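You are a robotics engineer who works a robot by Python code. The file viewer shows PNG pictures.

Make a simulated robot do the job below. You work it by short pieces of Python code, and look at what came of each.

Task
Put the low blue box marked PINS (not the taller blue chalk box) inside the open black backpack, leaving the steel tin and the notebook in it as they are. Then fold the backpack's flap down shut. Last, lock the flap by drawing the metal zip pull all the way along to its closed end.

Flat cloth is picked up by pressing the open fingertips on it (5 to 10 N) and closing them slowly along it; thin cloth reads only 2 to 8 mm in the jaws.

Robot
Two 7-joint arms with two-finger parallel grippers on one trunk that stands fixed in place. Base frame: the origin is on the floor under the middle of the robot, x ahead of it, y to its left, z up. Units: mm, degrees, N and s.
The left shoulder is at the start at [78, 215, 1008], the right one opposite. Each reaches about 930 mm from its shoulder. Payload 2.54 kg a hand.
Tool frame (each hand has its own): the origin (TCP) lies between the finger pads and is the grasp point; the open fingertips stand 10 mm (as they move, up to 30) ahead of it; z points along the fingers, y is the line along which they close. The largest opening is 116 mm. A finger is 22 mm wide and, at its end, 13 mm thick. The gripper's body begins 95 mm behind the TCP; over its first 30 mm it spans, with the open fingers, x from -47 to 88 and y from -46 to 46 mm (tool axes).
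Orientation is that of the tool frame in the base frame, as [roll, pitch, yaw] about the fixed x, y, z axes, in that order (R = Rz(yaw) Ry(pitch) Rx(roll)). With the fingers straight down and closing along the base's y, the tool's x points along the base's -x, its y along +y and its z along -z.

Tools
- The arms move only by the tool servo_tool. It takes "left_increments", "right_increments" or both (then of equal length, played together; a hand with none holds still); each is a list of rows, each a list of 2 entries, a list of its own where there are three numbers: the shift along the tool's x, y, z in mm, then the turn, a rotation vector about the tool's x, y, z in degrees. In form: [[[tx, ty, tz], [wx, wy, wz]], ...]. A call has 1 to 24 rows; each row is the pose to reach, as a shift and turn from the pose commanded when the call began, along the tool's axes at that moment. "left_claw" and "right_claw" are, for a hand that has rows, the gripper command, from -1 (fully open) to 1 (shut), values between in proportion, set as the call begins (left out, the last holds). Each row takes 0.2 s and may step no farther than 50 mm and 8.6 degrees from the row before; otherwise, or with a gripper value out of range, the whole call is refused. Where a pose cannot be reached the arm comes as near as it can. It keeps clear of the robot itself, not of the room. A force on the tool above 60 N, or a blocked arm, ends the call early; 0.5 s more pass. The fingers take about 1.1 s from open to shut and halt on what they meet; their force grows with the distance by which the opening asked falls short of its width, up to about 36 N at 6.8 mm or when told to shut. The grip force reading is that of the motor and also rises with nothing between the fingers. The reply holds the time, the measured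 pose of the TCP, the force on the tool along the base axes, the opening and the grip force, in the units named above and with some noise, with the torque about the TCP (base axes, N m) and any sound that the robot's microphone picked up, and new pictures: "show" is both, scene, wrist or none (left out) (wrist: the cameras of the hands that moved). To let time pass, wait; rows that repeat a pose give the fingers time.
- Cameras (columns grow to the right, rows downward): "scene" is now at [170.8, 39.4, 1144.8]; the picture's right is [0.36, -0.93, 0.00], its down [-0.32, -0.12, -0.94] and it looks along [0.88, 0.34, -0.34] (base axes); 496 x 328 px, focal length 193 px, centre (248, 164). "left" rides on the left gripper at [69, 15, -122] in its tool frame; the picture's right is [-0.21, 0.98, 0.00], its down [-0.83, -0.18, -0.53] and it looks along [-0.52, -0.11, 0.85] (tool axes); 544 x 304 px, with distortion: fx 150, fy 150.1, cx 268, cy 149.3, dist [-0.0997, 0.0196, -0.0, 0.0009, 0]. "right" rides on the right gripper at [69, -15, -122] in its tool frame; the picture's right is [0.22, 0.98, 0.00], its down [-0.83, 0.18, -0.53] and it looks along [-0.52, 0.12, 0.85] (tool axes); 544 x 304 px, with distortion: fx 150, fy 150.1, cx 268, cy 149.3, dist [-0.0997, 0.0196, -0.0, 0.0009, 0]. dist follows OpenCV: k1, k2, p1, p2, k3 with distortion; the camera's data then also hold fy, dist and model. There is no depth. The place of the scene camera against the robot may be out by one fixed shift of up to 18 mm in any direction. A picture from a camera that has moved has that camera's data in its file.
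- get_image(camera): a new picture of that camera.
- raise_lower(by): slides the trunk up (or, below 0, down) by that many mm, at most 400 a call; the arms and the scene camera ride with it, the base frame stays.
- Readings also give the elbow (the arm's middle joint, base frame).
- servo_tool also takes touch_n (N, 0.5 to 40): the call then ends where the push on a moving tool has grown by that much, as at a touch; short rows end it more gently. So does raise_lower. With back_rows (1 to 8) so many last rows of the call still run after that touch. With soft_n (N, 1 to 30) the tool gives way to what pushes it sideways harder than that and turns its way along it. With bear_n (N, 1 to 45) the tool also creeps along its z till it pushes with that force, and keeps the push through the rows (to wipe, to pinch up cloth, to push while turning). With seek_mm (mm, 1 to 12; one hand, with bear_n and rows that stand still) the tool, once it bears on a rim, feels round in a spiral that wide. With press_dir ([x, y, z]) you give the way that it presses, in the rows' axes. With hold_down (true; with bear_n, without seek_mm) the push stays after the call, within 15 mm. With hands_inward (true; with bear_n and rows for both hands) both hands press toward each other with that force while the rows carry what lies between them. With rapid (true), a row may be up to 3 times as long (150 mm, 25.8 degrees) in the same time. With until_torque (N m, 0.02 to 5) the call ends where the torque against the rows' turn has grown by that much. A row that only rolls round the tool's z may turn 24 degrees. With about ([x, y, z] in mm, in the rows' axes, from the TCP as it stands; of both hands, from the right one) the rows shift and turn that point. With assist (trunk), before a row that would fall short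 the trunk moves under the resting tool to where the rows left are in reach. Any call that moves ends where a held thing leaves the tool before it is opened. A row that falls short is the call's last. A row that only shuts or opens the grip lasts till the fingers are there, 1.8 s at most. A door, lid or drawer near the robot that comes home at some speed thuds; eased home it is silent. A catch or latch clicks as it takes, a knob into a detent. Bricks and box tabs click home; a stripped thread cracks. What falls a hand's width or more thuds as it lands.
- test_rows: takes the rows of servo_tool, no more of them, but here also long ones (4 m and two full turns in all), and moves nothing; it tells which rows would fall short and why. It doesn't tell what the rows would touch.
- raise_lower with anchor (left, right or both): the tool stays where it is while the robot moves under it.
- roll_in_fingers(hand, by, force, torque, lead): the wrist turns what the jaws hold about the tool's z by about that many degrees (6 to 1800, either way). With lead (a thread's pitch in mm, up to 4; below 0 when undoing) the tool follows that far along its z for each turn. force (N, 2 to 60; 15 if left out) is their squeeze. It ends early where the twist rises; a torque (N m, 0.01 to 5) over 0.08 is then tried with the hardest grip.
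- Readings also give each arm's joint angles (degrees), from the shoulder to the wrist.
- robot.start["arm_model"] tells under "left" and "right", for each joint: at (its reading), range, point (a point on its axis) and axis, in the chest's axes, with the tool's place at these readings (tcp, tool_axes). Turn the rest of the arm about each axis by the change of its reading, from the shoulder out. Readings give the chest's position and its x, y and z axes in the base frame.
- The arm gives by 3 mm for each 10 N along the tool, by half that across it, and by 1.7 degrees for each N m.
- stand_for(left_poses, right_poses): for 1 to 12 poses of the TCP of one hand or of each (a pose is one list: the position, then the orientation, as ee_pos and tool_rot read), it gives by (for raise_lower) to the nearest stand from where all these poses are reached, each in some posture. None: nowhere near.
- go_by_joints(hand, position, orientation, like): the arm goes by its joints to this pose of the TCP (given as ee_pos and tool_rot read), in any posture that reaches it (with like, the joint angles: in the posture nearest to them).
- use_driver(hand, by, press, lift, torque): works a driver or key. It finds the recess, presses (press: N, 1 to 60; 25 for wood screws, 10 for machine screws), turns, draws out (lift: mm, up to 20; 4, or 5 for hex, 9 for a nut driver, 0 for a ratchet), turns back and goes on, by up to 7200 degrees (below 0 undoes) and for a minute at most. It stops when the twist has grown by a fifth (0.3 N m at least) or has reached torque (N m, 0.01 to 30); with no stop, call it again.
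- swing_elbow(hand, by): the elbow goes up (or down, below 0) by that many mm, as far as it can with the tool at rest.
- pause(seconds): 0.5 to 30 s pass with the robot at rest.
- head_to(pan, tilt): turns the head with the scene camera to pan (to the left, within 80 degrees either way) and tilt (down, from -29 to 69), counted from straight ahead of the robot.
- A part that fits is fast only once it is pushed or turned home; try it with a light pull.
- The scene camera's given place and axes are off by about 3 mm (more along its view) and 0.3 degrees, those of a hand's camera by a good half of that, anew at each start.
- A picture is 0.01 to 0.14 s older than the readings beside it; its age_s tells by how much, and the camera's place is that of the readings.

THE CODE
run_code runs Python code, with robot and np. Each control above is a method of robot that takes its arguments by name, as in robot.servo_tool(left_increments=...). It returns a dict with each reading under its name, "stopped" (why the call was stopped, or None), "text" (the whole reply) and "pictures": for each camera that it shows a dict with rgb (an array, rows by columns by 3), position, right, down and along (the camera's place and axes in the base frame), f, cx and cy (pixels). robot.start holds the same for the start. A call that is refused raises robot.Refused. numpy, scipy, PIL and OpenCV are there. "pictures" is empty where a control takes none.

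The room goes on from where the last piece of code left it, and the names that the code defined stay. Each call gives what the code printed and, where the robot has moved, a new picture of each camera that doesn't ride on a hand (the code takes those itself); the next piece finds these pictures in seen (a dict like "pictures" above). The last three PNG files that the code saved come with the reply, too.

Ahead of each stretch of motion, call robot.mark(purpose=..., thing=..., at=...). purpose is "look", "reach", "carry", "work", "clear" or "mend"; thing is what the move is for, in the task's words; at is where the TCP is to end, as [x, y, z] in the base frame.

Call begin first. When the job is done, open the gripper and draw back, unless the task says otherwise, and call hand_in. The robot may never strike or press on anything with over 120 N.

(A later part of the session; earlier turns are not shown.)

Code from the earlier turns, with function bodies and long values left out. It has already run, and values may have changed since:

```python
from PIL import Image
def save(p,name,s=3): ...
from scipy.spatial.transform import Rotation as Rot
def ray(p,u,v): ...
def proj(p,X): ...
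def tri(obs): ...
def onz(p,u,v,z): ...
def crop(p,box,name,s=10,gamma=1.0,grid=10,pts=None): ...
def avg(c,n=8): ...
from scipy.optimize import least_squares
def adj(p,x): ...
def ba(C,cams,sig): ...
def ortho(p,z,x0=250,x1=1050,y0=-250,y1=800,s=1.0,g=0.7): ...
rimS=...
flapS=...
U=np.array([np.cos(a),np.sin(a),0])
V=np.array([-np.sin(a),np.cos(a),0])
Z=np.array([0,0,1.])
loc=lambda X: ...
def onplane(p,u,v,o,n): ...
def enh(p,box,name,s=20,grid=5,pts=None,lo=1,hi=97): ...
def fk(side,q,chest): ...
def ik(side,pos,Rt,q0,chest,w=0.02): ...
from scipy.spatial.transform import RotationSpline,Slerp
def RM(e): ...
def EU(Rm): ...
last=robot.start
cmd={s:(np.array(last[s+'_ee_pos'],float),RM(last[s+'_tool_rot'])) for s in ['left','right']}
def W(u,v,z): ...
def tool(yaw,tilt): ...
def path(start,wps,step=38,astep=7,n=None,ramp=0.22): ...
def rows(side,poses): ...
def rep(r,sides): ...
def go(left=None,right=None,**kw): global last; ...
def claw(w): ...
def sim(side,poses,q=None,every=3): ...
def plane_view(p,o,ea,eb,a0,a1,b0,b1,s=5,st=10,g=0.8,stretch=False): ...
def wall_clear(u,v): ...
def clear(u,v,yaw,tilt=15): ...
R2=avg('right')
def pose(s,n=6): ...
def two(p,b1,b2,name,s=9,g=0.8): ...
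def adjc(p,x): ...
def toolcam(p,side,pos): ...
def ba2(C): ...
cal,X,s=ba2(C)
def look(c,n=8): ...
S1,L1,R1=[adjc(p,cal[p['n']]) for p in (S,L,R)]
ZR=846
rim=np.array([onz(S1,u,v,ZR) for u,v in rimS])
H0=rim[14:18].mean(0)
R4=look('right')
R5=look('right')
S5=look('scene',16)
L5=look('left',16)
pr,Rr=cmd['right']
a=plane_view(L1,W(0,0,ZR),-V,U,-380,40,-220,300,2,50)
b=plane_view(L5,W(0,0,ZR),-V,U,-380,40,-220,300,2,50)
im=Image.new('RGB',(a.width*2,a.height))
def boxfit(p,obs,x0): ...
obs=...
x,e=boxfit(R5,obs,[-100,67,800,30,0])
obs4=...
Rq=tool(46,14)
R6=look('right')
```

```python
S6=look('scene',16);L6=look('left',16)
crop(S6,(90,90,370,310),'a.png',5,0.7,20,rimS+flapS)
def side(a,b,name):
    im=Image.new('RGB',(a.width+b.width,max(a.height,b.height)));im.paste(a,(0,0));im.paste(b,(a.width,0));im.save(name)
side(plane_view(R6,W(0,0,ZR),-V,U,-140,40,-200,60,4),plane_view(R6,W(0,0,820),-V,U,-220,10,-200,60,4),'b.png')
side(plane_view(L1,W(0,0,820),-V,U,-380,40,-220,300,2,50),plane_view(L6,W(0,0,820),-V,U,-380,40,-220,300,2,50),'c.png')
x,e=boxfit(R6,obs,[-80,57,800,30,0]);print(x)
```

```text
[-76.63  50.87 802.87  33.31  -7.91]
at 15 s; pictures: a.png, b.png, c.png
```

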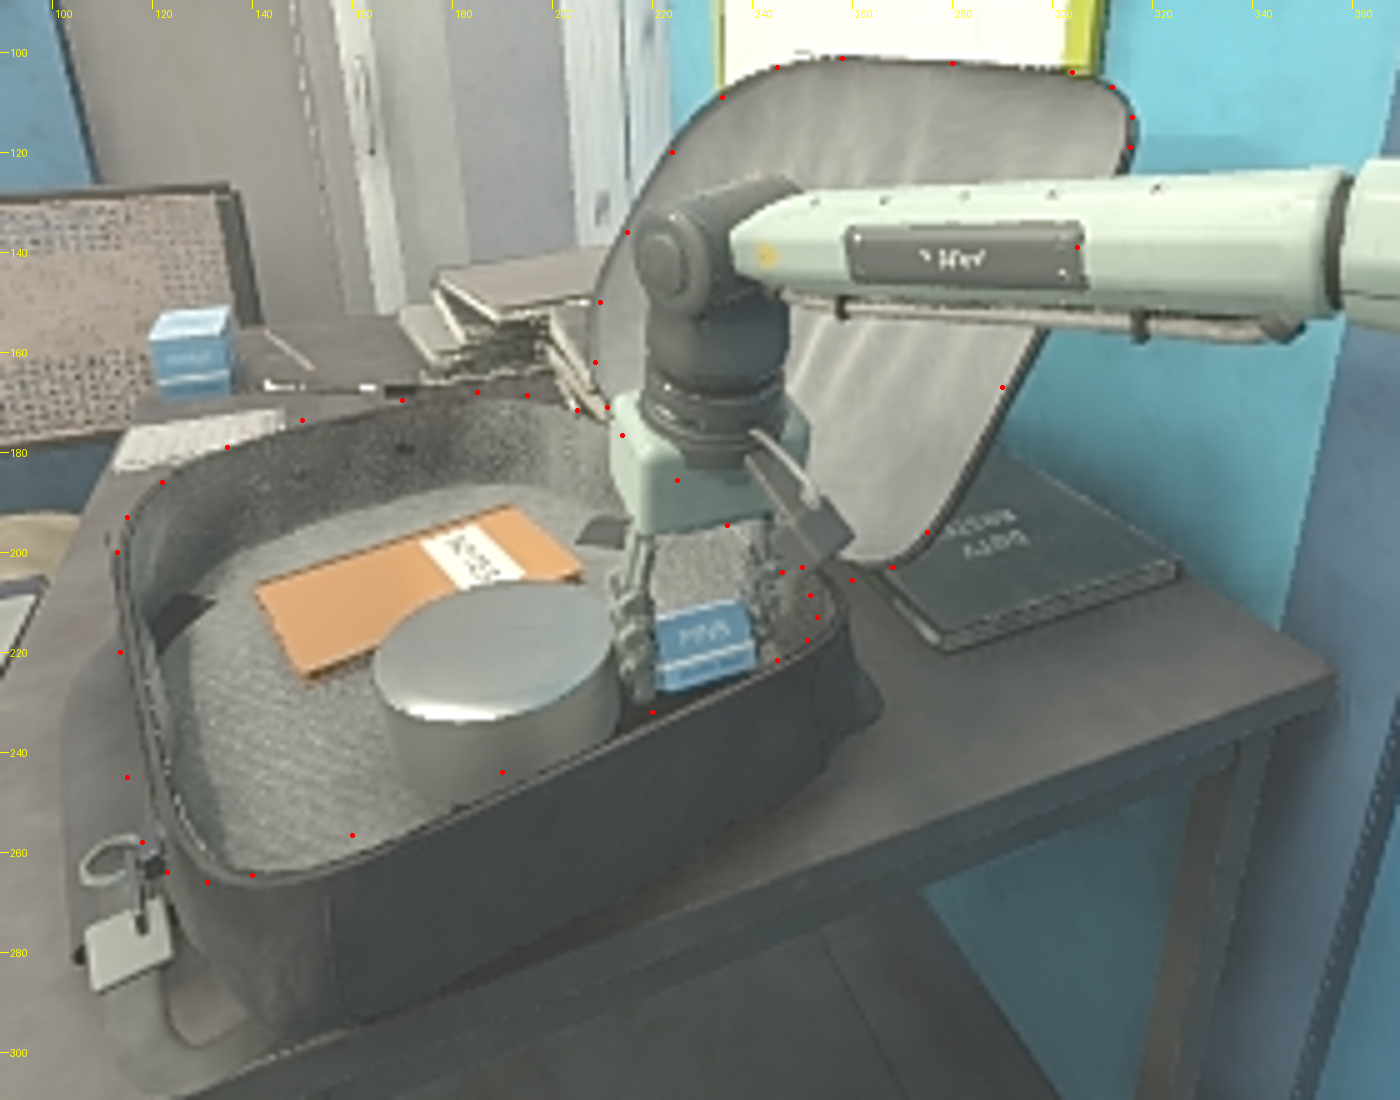

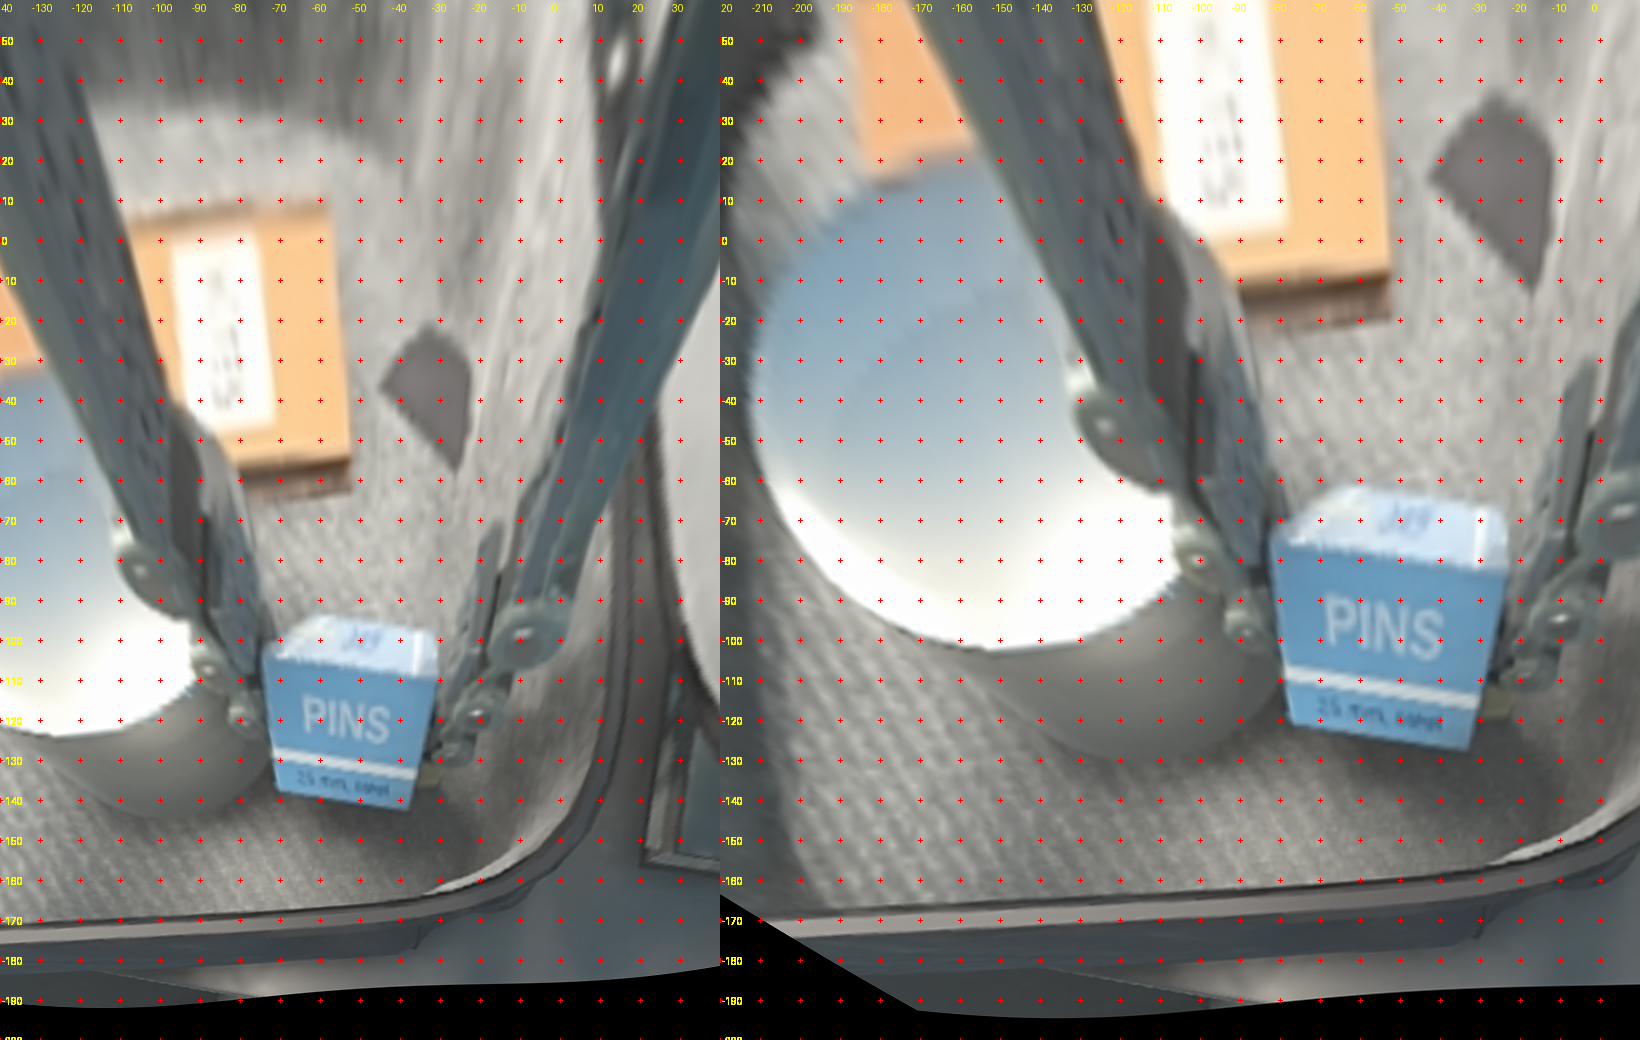

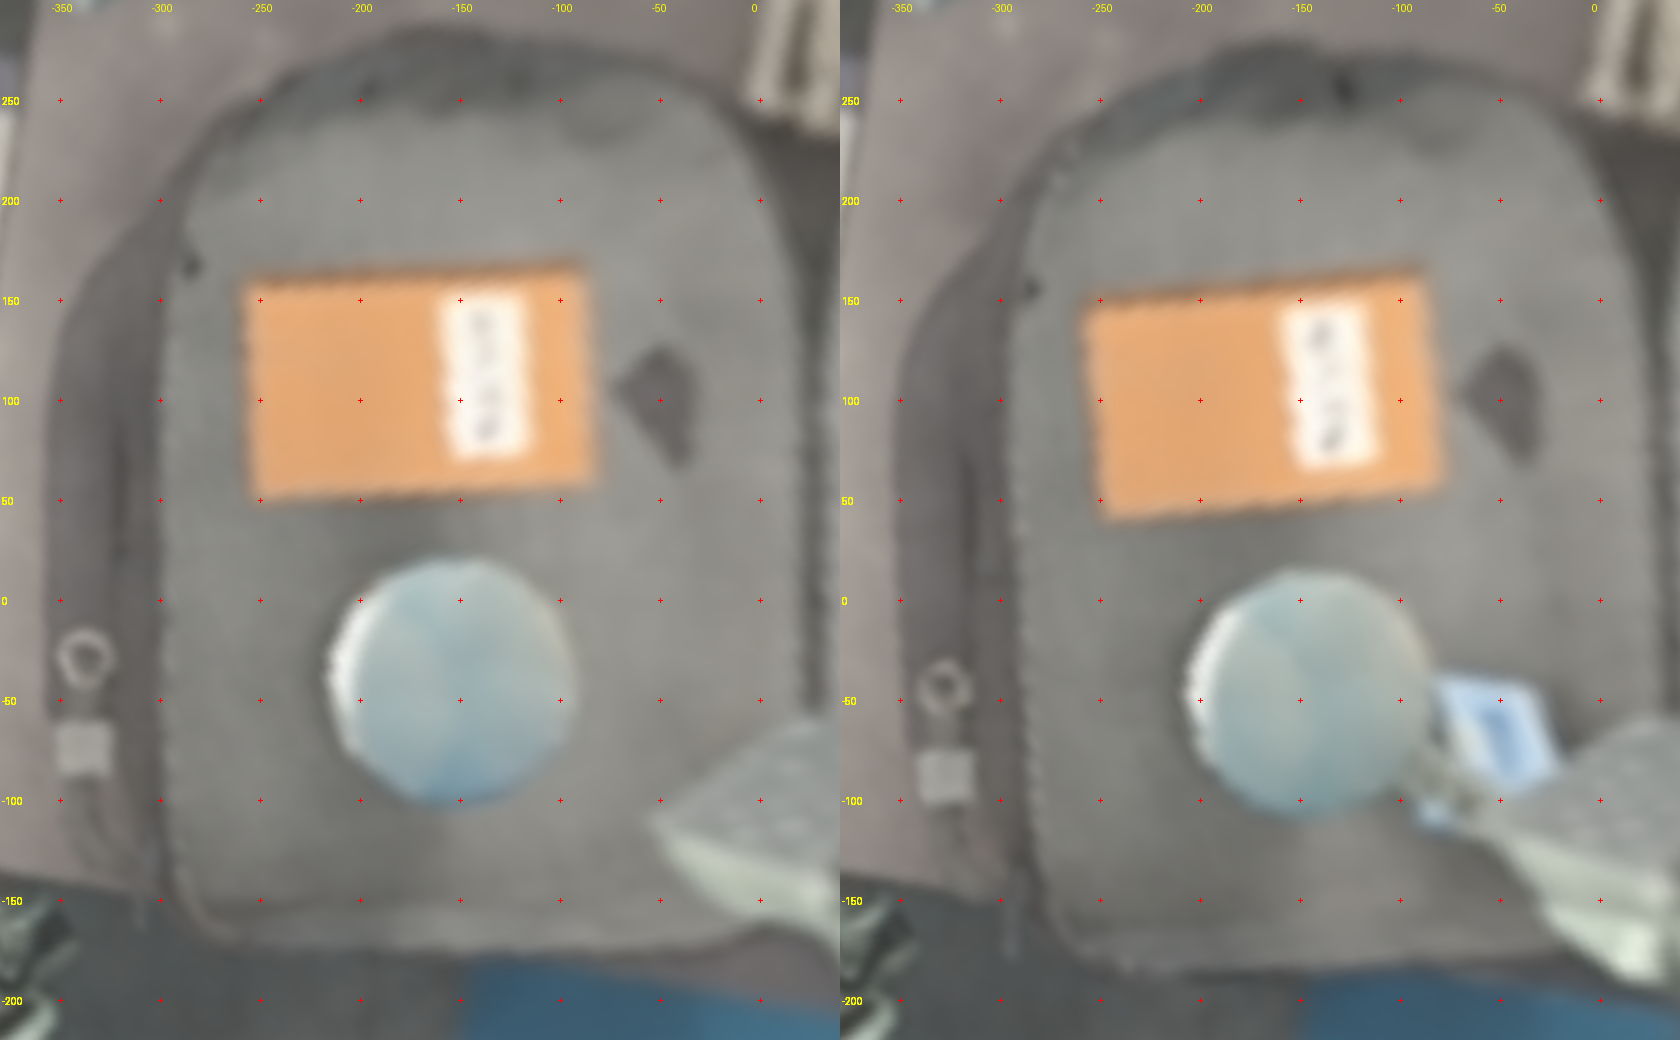

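```python
robot.mark(purpose='clear',thing='low blue box marked PINS',at=W(-110,58,900).round(0).tolist())
r=go(right=[(W(-89,53.5,815),Rq)]*3,right_claw=claw(56))
R7=look('right');crop(R7,(150,50,400,230),'a.png',6,0.8)
```

```text
t 16.5 stopped None []
right pos [576.2, 246.4, 813.9] loc [-88.1  50.7 -26.1] rot [179.9, 13.8, -134.0] F [0.4, -1.0, 0.0] T [0.03, -0.03, -0.02] w 56.1 0.5 q [104.7, -15.4, -106.3, 57.7, -72.6, 68.6, -155.2] el [402.1, -102.1, 1086.0] err [ 2.8 -0.9 -1.1]
at 17 s; pictures: scene, a.png
```

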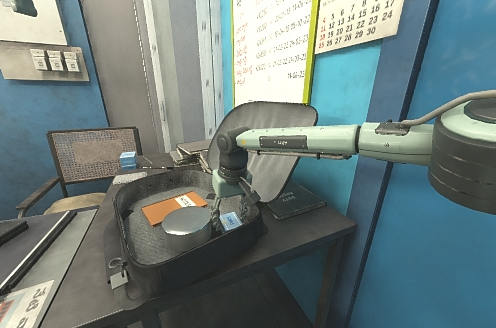

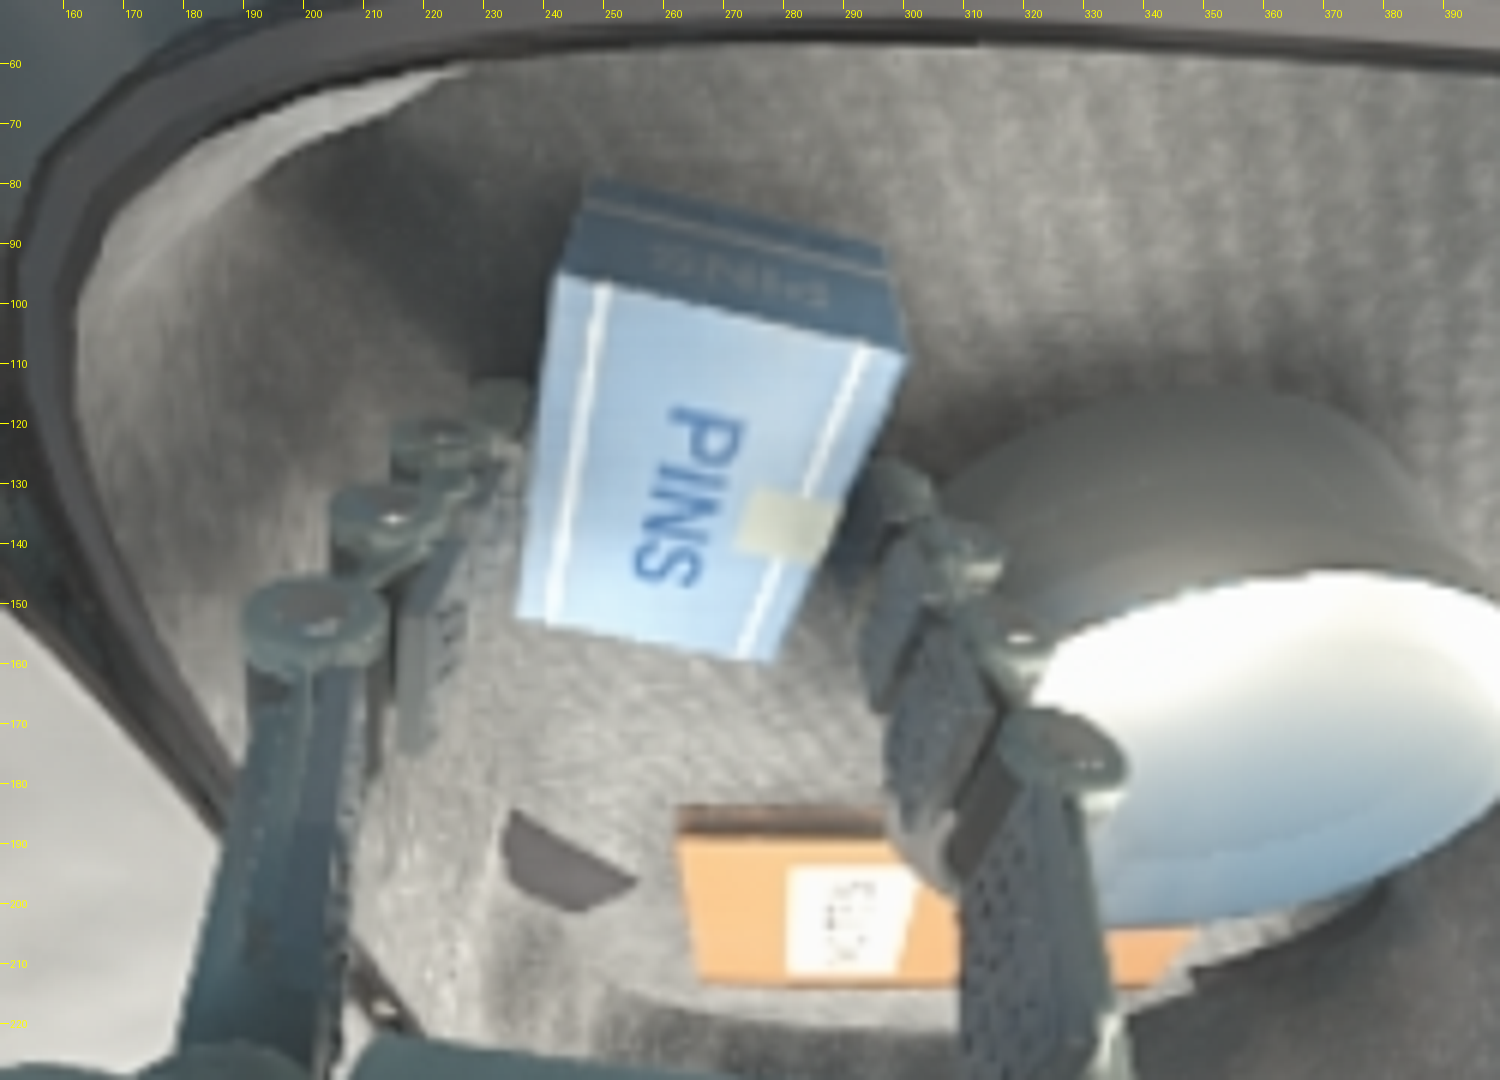

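```python
S7=look('scene',16);L7=look('left',16)
enh(S7,(95,185,145,295),'a.png',11,5,hi=95)
crop(L7,(195,55,315,175),'b.png',9,0.7,5)
crop(S7,(190,90,330,240),'c.png',8,0.7,10)
obs7=[((-36,-25,-17.5),(247.5,78.5)),((-36,-25,17.5),(242.3,94.5)),((36,-25,17.5),(235.3,152.3)),((-36,25,-17.5),(296.3,90.5)),((-36,25,17.5),(301,108.5)),((36,25,17.5),(278.3,160))]
print(boxfit(R7,obs7,[-90,50,785,0,0]))
```

```text
(array([-90.34,  47.38, 783.99,   0.36,  -9.34]), array([ 0.71, -0.07, -0.28,  0.21,  0.26,  0.19,  0.39, -0.28, -0.46, -0.28, -0.52,  0.29]))
at 17 s; pictures: a.png, b.png, c.png
```

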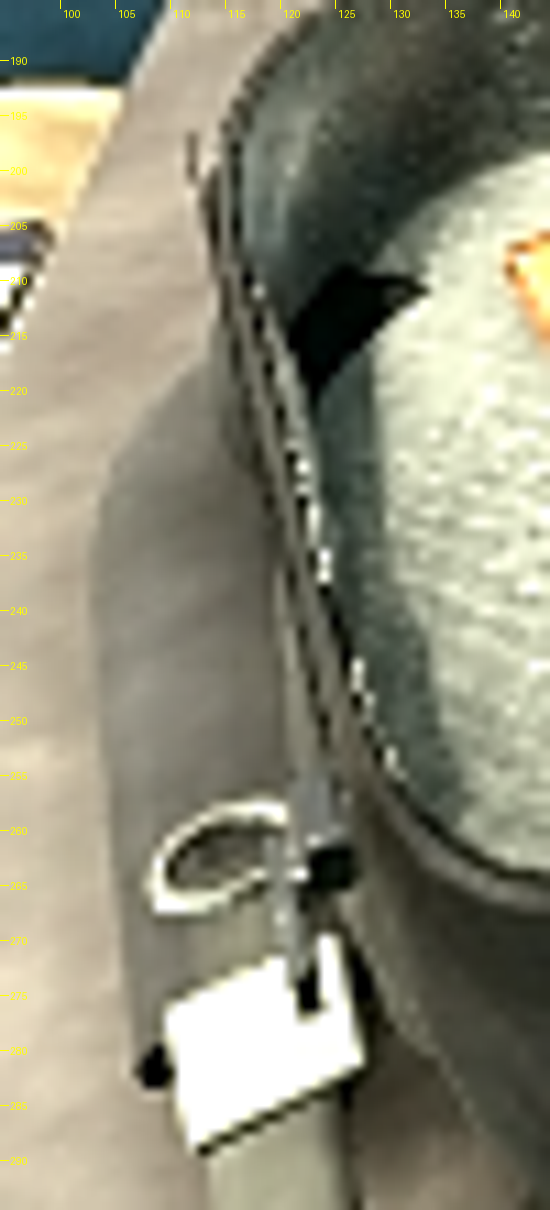

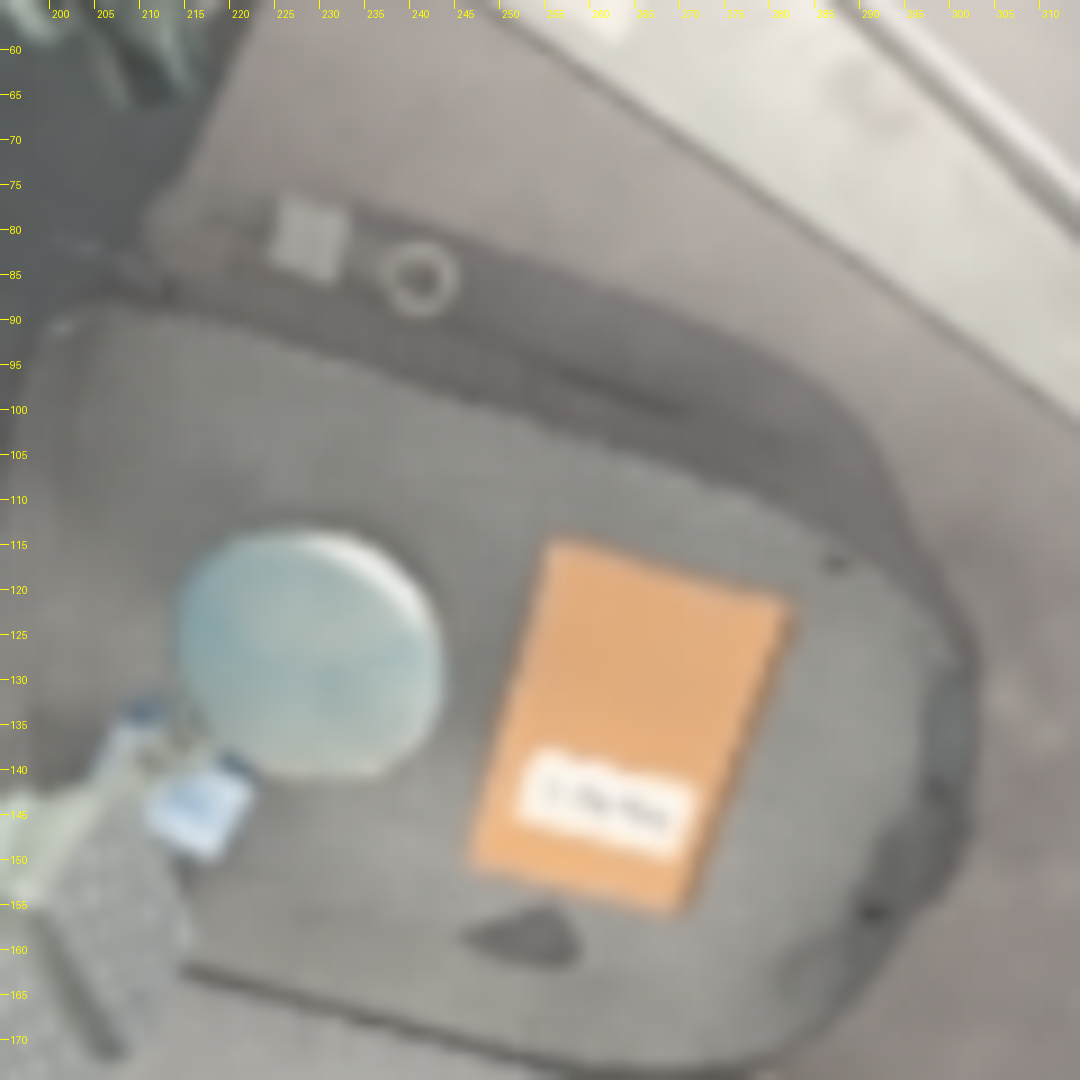

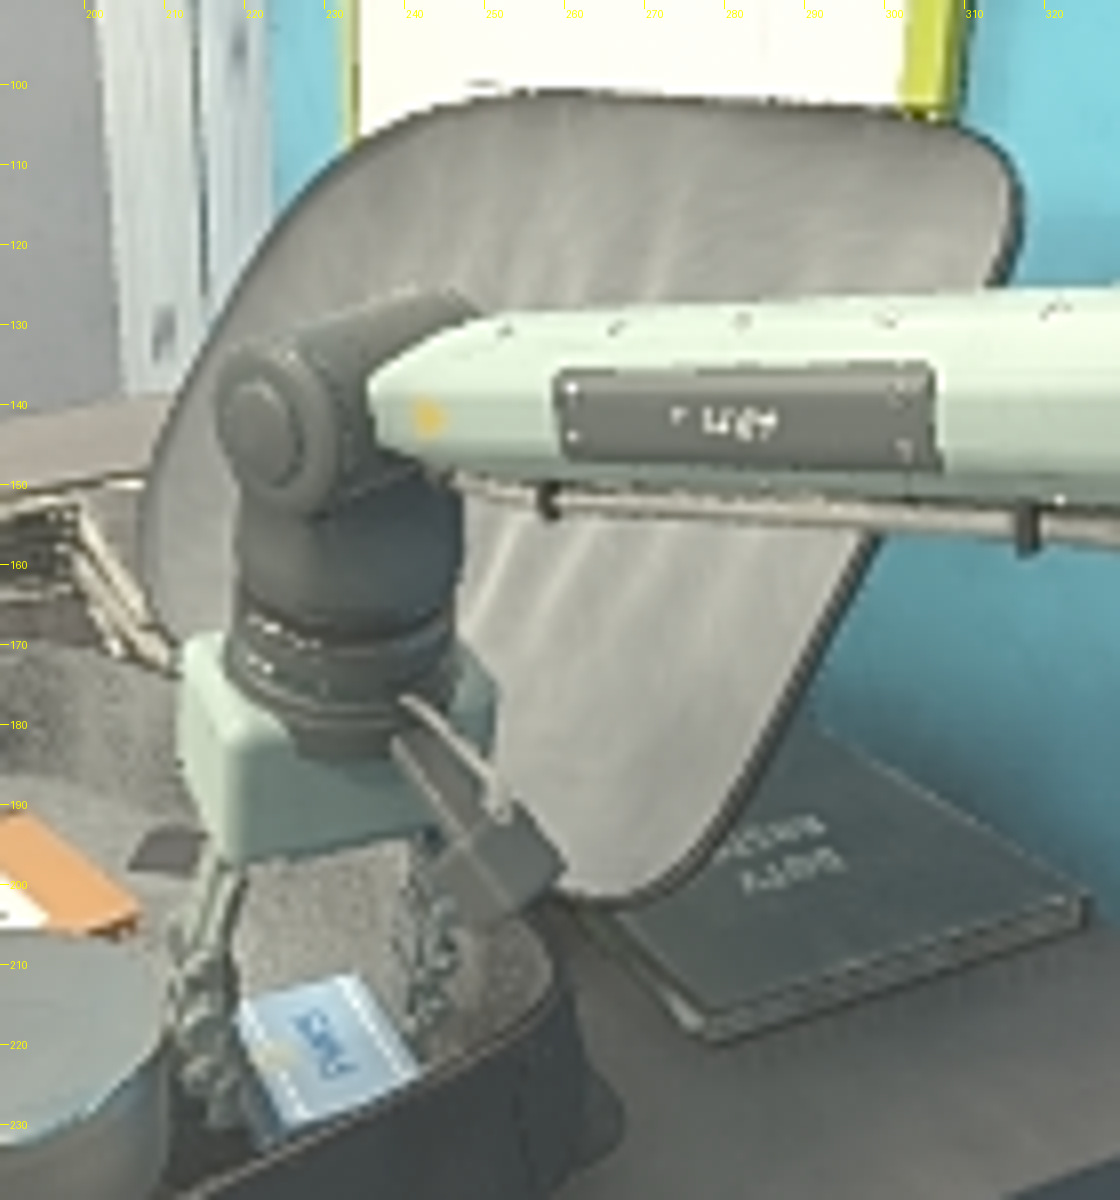

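```python
BL={k:loc(X[k]) for k in X};rimL=loc(rim);H00,U0,V0=H0.copy(),U.copy(),V.copy()
def bagfit(ob):
    def fr(x):
        a=np.radians(54.7+x[2]);return H00+[x[0],x[1],0],np.array([np.cos(a),np.sin(a),0]),np.array([-np.sin(a),np.cos(a),0])
    def f(x):
        h,u,v=fr(x);return np.concatenate([proj(p,h+np.stack([u,v,Z],1)@BL[k])[0]-uv for k,p,uv in ob])
    s=least_squares(f,[0,0,0]);print('bag',s.x,s.fun.round(1));return fr(s.x)
# flap angle in the old frame
for th in [121,124,127]:
    t=np.radians(th);e=np.cos(t)*V+np.sin(t)*Z;n=np.cross(U,e);o=W(0,-5,847)
    f=np.array([onplane(S1,u,v,o,n) for u,v in flapS]);print(th,np.stack([(f-o)@U,(f-o)@e]).round(0))
    f=np.array([onplane(R4,u,v,o,n) for u,v in [(0,68),(60,69),(120,65),(150,63.5)]]+[onplane(R2,u,v,o,n) for u,v in [(412,185),(407,235),(401,270)]]);print(np.stack([(f-o)@U,(f-o)@e]).round(0))
H0,U,V=bagfit([('plate',S7,(118.3,279.3)),('plate',L7,(229,81.2)),('ring',L7,(241,85.5)),('tip',S7,(122,273.5)),('slider',S7,(123.7,259)),('trackend',S7,(112,196.3)),('patch',L7,(253.2,158.7))])
```

```text
121 [[-110. -147. -167. -177. -180. -184. -186. -179. -159. -130.  -38.   71.  145.  202.  239.  250.  241.  204.  156.]
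 [   3.   14.   32.   56.  136.  212.  265.  280.  295.  302.  302.  301.  291.  262.  210.  135.   73.   29.    6.]]
[[-169. -168. -167. -164. -147. -142. -136.]
 [ 111.   97.   70.   51.   32.   99.  134.]]
124 [[-109. -146. -166. -175. -174. -174. -174. -166. -145. -114.  -18.   96.  172.  228.  261.  265.  249.  207.  156.]
 [   3.   14.   31.   55.  136.  215.  271.  288.  303.  310.  311.  310.  299.  269.  213.  136.   72.   29.    6.]]
[[-167. -167. -166. -163. -151. -154. -153.]
 [ 112.   97.   69.   50.   36.  105.  140.]]
127 [[-109. -145. -164. -173. -168. -165. -162. -153. -130.  -97.    3.  122.  200.  256.  284.  279.  256.  210.  157.]
 [   3.   14.   31.   55.  137.  219.  279.  296.  313.  321.  322.  320.  309.  276.  217.  137.   72.   29.    6.]]
[[-165. -165. -164. -163. -156. -169. -171.]
 [ 112.   97.   69.   49.   41.  113.  146.]]
bag [10.79 -5.89  3.67] [ 0.1 -0.8  0.1  0.2  0.1 -0.5  0.4  0.3 -0.4  0.6  0.1  0.1  0.1  0.2]
at 17 s; pictures: none, as the robot has not moved
```

```python
def E(th):t=np.radians(th);return np.cos(t)*V+np.sin(t)*Z
def N(th):t=np.radians(th);return -np.sin(t)*V+np.cos(t)*Z
def FP(th,u,e,n):return W(u,-5,847)+e*E(th)+n*N(th)
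def ftool(th,sg,yaw,tilt):
    z=tool(yaw,tilt)[:,2];y=sg*N(th);y=y-(y@z)*z;y/=np.linalg.norm(y);return np.stack([np.cross(y,z),y,z],1)
cmd['right']=(np.array(last['right_ee_pos']),Rq)
for sg in(-1,1):
  for tilt in (70,):
    print('---',sg,tilt)
    R0=ftool(126,sg,58,tilt);pre=FP(126,-225,240,15)
    wp=[(cmd['right'][0]+[-8,-4,75],Rq),(W(-215,-10,1000),tool(52,45)@Rot.from_euler('z',(20 if sg<0 else 105),degrees=True).as_matrix()),(pre,R0)]
    pp=path(cmd['right'],wp);print(len(pp))
    q=sim('right',pp,every=5)
    arc=[(FP(th,-160,240,15),ftool(th,sg,58,tilt)) for th in np.linspace(126,6,21)]
    sim('right',arc,q,4)
```

```text
--- -1 70
14
0 [576. 247. 820.] q [ 105.  -16. -106.   58.  -73.   69. -155.] e 0.0 elbow [ 400. -103. 1090.] wrist [ 536.  206. 1048.]
5 [558. 180. 958.] q [ 118.    7.  -99.   86.  -75.   60. -139.] e 0.0 elbow [ 389. -237. 1170.] wrist [ 488.   88. 1162.]
10 [ 644.   34. 1023.] q [ 109.   39.  -94.   99.  -79.   35. -144.] e 0.0 elbow [ 347. -421. 1100.] wrist [ 531. -138. 1138.]
13 [ 696.    9. 1032.] q [  99.   40.  -86.   91.  -70.   30. -159.] e 0.0 elbow [ 354. -427. 1054.] wrist [ 579. -179. 1113.]
0 [ 730.   64. 1032.] q [  99.   30.  -87.   80.  -71.   30. -159.] e 0.0 elbow [ 387. -373. 1059.] wrist [ 613. -123. 1113.]
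4 [ 655.  110. 1079.] q [ 109.   30.  -92.   93.  -86.   28. -155.] e 0.0 elbow [ 374. -372. 1112.] wrist [ 538.  -77. 1159.]
8 [ 570.  163. 1085.] q [ 116.   27.  -94.  106. -108.   30. -146.] e 0.0 elbow [ 369. -354. 1147.] wrist [ 453.  -25. 1165.]
12 [ 490.  212. 1050.] q [ 116.   20.  -94.  116. -130.   38. -141.] e 0.0 elbow [ 380. -315. 1156.] wrist [ 373.   25. 1130.]
16 [429. 249. 980.] q [ 115.   10.  -99.  123. -149.   48. -144.] e 0.0 elbow [ 396. -255. 1150.] wrist [ 312.   62. 1060.]
20 [398. 269. 887.] q [  95.    4. -101.  123. -164.   59. -172.] e 1.7 elbow [ 427. -218. 1038.] wrist [281.  82. 970.]
--- 1 70
42
0 [576. 246. 816.] q [ 105.  -15. -106.   58.  -73.   68. -155.] e 0.0 elbow [ 401. -104. 1088.] wrist [ 537.  205. 1044.]
5 [568. 243. 886.] q [ 111.  -14. -102.   58.  -69.   74. -156.] e 0.0 elbow [ 392. -110. 1124.] wrist [ 529.  202. 1114.]
10 [558. 214. 987.] q [ 118.   -3.  -97.   68.  -63.   71. -129.] e 0.0 elbow [ 386. -178. 1172.] wrist [ 519.  133. 1204.]
15 [ 558.  160. 1014.] q [ 123.   13. -100.   86.  -63.   57.  -94.] e 0.0 elbow [ 371. -273. 1193.] wrist [ 499.   42. 1209.]
20 [ 572.  101. 1002.] q [ 129.   24. -110.  101.  -73.   40.  -54.] e 0.0 elbow [ 338. -339. 1208.] wrist [ 475.  -30. 1171.]
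25 [600.  59. 997.] q [ 124.   33. -111.  101.  -65.   34.  -38.] e 0.0 elbow [ 335. -389. 1173.] wrist [ 511.  -98. 1147.]
30 [ 639.   32. 1007.] q [ 118.   38. -109.   97.  -53.   29.  -24.] e 0.0 elbow [ 335. -414. 1140.] wrist [ 547. -148. 1128.]
35 [ 678.   15. 1024.] q [ 116.   39. -110.   92.  -43.   22.   -7.] e 0.0 elbow [ 337. -420. 1128.] wrist [ 571. -173. 1115.]
40 [ 696.    9. 1032.] q [ 117.   38. -111.   91.  -38.   19.    1.] e 0.0 elbow [ 337. -418. 1130.] wrist [ 579. -179. 1113.]
41 [ 696.    9. 1032.] q [ 117.   38. -111.   91.  -38.   19.    1.] e 0.0 elbow [ 337. -418. 1130.] wrist [ 579. -179. 1113.]
0 [ 730.   64. 1032.] q [ 114.   28. -110.   80.  -37.   19.    1.] e 0.0 elbow [ 372. -363. 1130.] wrist [ 613. -123. 1113.]
4 [ 655.  110. 1079.] q [ 129.   25. -118.   93.  -46.   10.    1.] e 0.0 elbow [ 337. -348. 1205.] wrist [ 538.  -77. 1159.]
8 [ 570.  163. 1085.] q [ 148.   13. -132.  106.  -48.   -5.    1.] e 0.0 elbow [ 271. -282. 1294.] wrist [ 453.  -25. 1165.]
12 [ 490.  212. 1050.] q [ 165.   -6. -140.  116.  -38.  -24.   -9.] e 0.0 elbow [ 181. -163. 1340.] wrist [ 373.   25. 1130.]
16 [429. 249. 980.] q [ 170.  -21. -134.  123.  -18.  -37.  -40.] e 0.0 elbow [ 148.  -78. 1324.] wrist [ 312.   62. 1060.]
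20 [398. 269. 887.] q [ 149.  -23. -128.  124.    1.  -50.  -96.] e 0.0 elbow [ 251.  -64. 1274.] wrist [281.  81. 967.]
at 17 s; pictures: none, as the robot has not moved
```

```python
def gpts(w):
    a=[[x,s*(w/2+t),z] for x in(-12,12) for s in(-1,1) for t,z in[(0,25),(13,25),(0,0),(18,0),(0,-25),(18,-25),(0,-50),(18,-50)]]
    a+=[[x,y,z] for x in(-47,47) for y in(-46,46) for z in(-95,-150)]+[[x,y,z] for x in(55,100) for y in(-40,40) for z in(-110,-155)]
    return np.array(a,float)
def flapdist(p,Rm,w,th=126):
    Q=gpts(w)@Rm.T+p-FP(th,0,0,0);c=np.stack([Q@U,Q@E(th),Q@N(th)],1)
    return np.linalg.norm(np.maximum(0,np.maximum([-170,0,-5]-c,c-[280,318,40])),axis=1).min()
R0=ftool(126,-1,40,78);pre=FP(126,-208,245,8)
wp=[(cmd['right'][0]+[-9,-5,62],Rq),(W(-160,42,945),Slerp([0,1],Rot.from_matrix([Rq,R0]))(.35).as_matrix()),(W(-214,-55,1005),Slerp([0,1],Rot.from_matrix([Rq,R0]))(.7).as_matrix()),(pre,R0)]
pp=path(cmd['right'],wp,step=34);print(len(pp))
print([(loc(p).round(0).tolist(),round(flapdist(p,Rm,56))) for p,Rm in pp]);print(loc(cmd['right'][0]))
q=sim('right',pp,every=4)
def arcpose(th,u=-143,e=245,n=20):
    k=np.clip((126-th)/120,0,1);return FP(th,u,e,n),ftool(126-k*112,-1,40+k*20,78-k*4)
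arc=[arcpose(th) for th in np.linspace(126,6,21)]
sim('right',arc,q,4)
print(robot.test_rows(right_increments=rows('right',pp[1::2]+arc[::2]))['text'])
```

```text
16
[([-86.0, 69.0, -21.0], 24), ([-87.0, 71.0, -6.0], 27), ([-90.0, 73.0, 18.0], 29), ([-99.0, 73.0, 47.0], 34), ([-114.0, 70.0, 68.0], 43), ([-133.0, 61.0, 85.0], 46), ([-153.0, 48.0, 100.0], 44), ([-173.0, 29.0, 116.0], 38), ([-191.0, 5.0, 132.0], 31), ([-205.0, -23.0, 149.0], 31), ([-214.0, -53.0, 164.0], 32), ([-216.0, -84.0, 177.0], 33), ([-214.0, -115.0, 188.0], 30), ([-211.0, -137.0, 195.0], 16), ([-209.0, -151.0, 199.0], 8), ([-208.0, -155.0, 201.0], 6)]
[-85.35  68.53 -26.1 ]
0 [576. 246. 819.] q [ 105.  -15. -106.   58.  -73.   69. -155.] e 0.0 elbow [ 400. -104. 1090.] wrist [ 536.  205. 1047.]
4 [560. 223. 908.] q [ 114.   -4. -101.   74.  -73.   64. -144.] e 0.0 elbow [ 397. -169. 1147.] wrist [ 503.  154. 1125.]
8 [575. 123. 972.] q [ 119.   23. -103.  104.  -94.   44. -117.] e 0.0 elbow [ 369. -332. 1166.] wrist [ 463.   -6. 1133.]
12 [ 665.   41. 1028.] q [ 109.   38.  -98.  106. -124.   31.  -96.] e 0.0 elbow [ 351. -415. 1101.] wrist [ 502. -110. 1106.]
15 [ 703.   24. 1041.] q [ 102.   39.  -92.  102. -136.   28.  -88.] e 0.0 elbow [ 358. -418. 1066.] wrist [ 527. -123. 1089.]
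0 [ 745.   75. 1033.] q [ 100.   28.  -92.   90. -137.   26.  -88.] e 0.0 elbow [ 391. -363. 1064.] wrist [ 569.  -73. 1082.]
4 [ 669.  122. 1082.] q [ 113.   26.  -98.   99. -134.   29. -101.] e 0.0 elbow [ 376. -353. 1133.] wrist [ 504.  -37. 1135.]
8 [ 582.  175. 1091.] q [ 121.   22. -101.  108. -138.   34. -109.] e 0.0 elbow [ 364. -327. 1178.] wrist [ 429.    5. 1146.]
12 [ 500.  226. 1057.] q [ 125.   14. -102.  116. -147.   40. -114.] e 0.0 elbow [ 364. -283. 1200.] wrist [ 360.   46. 1116.]
16 [436. 265. 987.] q [ 124.    4. -107.  121. -160.   47. -119.] e 0.0 elbow [ 373. -222. 1198.] wrist [ 310.   77. 1049.]
20 [403. 285. 892.] q [  89.    4.  -96.  120. -164.   57. -172.] e 11.2 elbow [ 429. -219. 1003.] wrist [294.  93. 973.]
right hand would fall short: row 19 (row 19: joint 5, 7 at its end (1 is at the shoulder); short by 35.0 mm and 8.0 degrees; another posture of the arm reaches the last pose; with assist the robot looks for a place from which the rows are in reach)
at 17 s; pictures: scene
```

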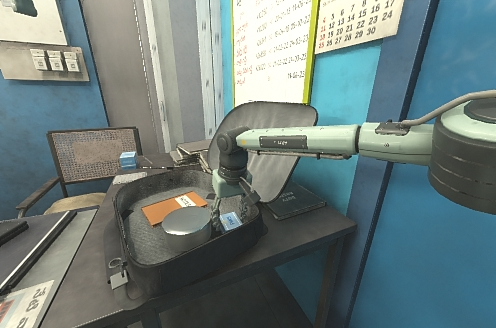

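```python
print([ (lambda q:round(q[0]-q[1]))(onz(R1,u,v,0)) for u,v in [(170,24),(205,68),(233,108)]],[ (lambda q:round(q[0]-q[1]))(onz(R2,u,v,0)) for u,v in [(250.5,3),(250.5,16),(255,24)]])
ch=np.array(last['chest position'])
for e in (245,215):
 for yaw in (58,68,78):
  for tilt in (58,66,74):
    out=[]
    for rem in (6,18,28):
        qq,er=ik('right',FP(6,-143,e,20),ftool(rem,-1,yaw,tilt),np.array([112,4,-103,120,-150,50,-140.]),ch);out.append((qq[[0,4,6]].round(0).tolist(),round(er,1)))
    print(e,yaw,tilt,out)
```

```text
[902, 886, 911] [899, 902, 870]
245 58 58 [([124.0, -143.0, -157.0], np.float64(0.0)), ([118.0, -141.0, -150.0], np.float64(0.0)), ([114.0, -141.0, -144.0], np.float64(0.0))]
245 58 66 [([117.0, -158.0, -151.0], np.float64(0.0)), ([112.0, -157.0, -145.0], np.float64(0.0)), ([108.0, -157.0, -139.0], np.float64(0.0))]
245 58 74 [([96.0, -164.0, -172.0], np.float64(12.2)), ([85.0, -164.0, -172.0], np.float64(11.8)), ([85.0, -164.0, -161.0], np.float64(11.8))]
245 68 58 [([126.0, -150.0, -158.0], np.float64(0.0)), ([120.0, -144.0, -153.0], np.float64(0.0)), ([116.0, -141.0, -149.0], np.float64(0.0))]
245 68 66 [([115.0, -164.0, -156.0], np.float64(0.0)), ([111.0, -161.0, -150.0], np.float64(0.0)), ([107.0, -159.0, -145.0], np.float64(0.0))]
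245 68 74 [([100.0, -164.0, -172.0], np.float64(14.5)), ([89.0, -164.0, -172.0], np.float64(7.0)), ([79.0, -164.0, -172.0], np.float64(1.4))]
245 78 58 [([125.0, -159.0, -157.0], np.float64(0.0)), ([123.0, -151.0, -152.0], np.float64(0.0)), ([120.0, -144.0, -149.0], np.float64(0.0))]
245 78 66 [([111.0, -164.0, -167.0], np.float64(0.0)), ([111.0, -164.0, -154.0], np.float64(0.0)), ([108.0, -159.0, -150.0], np.float64(0.0))]
245 78 74 [([104.0, -164.0, -172.0], np.float64(19.0)), ([94.0, -164.0, -172.0], np.float64(4.8)), ([90.0, -164.0, -166.0], np.float64(0.0))]
215 58 58 [([124.0, -145.0, -158.0], np.float64(0.0)), ([118.0, -143.0, -152.0], np.float64(0.0)), ([114.0, -142.0, -146.0], np.float64(0.0))]
215 58 66 [([116.0, -161.0, -152.0], np.float64(0.0)), ([112.0, -159.0, -146.0], np.float64(0.0)), ([108.0, -158.0, -141.0], np.float64(0.0))]
215 58 74 [([97.0, -164.0, -172.0], np.float64(13.5)), ([86.0, -164.0, -172.0], np.float64(11.1)), ([77.0, -164.0, -172.0], np.float64(9.7))]
215 68 58 [([125.0, -152.0, -157.0], np.float64(0.0)), ([121.0, -146.0, -153.0], np.float64(0.0)), ([116.0, -142.0, -150.0], np.float64(0.0))]
215 68 66 [([112.0, -164.0, -161.0], np.float64(0.0)), ([110.0, -162.0, -151.0], np.float64(0.0)), ([107.0, -159.0, -146.0], np.float64(0.0))]
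215 68 74 [([101.0, -164.0, -172.0], np.float64(16.4)), ([90.0, -164.0, -172.0], np.float64(6.8)), ([81.0, -164.0, -171.0], np.float64(0.0))]
215 78 58 [([124.0, -161.0, -157.0], np.float64(0.0)), ([123.0, -154.0, -152.0], np.float64(0.0)), ([121.0, -147.0, -148.0], np.float64(0.0))]
215 78 66 [([110.0, -164.0, -170.0], np.float64(0.0)), ([110.0, -164.0, -156.0], np.float64(0.0)), ([108.0, -160.0, -151.0], np.float64(0.0))]
215 78 74 [([105.0, -164.0, -172.0], np.float64(21.4)), ([95.0, -164.0, -172.0], np.float64(5.4)), ([91.0, -164.0, -166.0], np.float64(0.0))]
at 17 s; pictures: none, as the robot has not moved
```

```python
pre=FP(126,-214,240,8);wp[-1]=(pre,R0);wp[-2]=(W(-217,-55,1003),wp[-2][1])
pp=path(cmd['right'],wp,step=34)
robot.mark(purpose='reach',thing="backpack's flap",at=FP(126,-143,240,20).round(0).tolist())
r=go(right=pp)
R8=look('right',12);S8=look('scene',12);L8=look('left',12)
crop(R8,(0,0,544,304),'a.png',3,0.6,20)
fl=[FP(126,u,v+7,0) for u,v,_ in rimL]
crop(S8,(90,80,400,310),'b.png',5,0.7,20,list(proj(S8,fl))+list(proj(S8,[W(u,v,846) for u,v,_ in rimL])))
plane_view(R8,FP(126,-167,0,0),N(126),E(126),-80,120,120,340,5,10,0.5).save('c.png')
```

```text
t 20.1 stopped None []
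right pos [698.2, 19.6, 1035.8] loc [-214.5 -154.3  195.8] rot [111.2, 53.9, 147.2] F [-0.5, -0.5, -0.4] T [-0.01, 0.0, -0.01] w 56.1 0.1 q [104.0, 39.6, -94.9, 103.4, -137.7, 27.2, -84.4] el [353.3, -422.5, 1070.6] err [ 1.2 -1.3 -0.7]
at 20 s; pictures: scene, a.png, b.png, c.png
```

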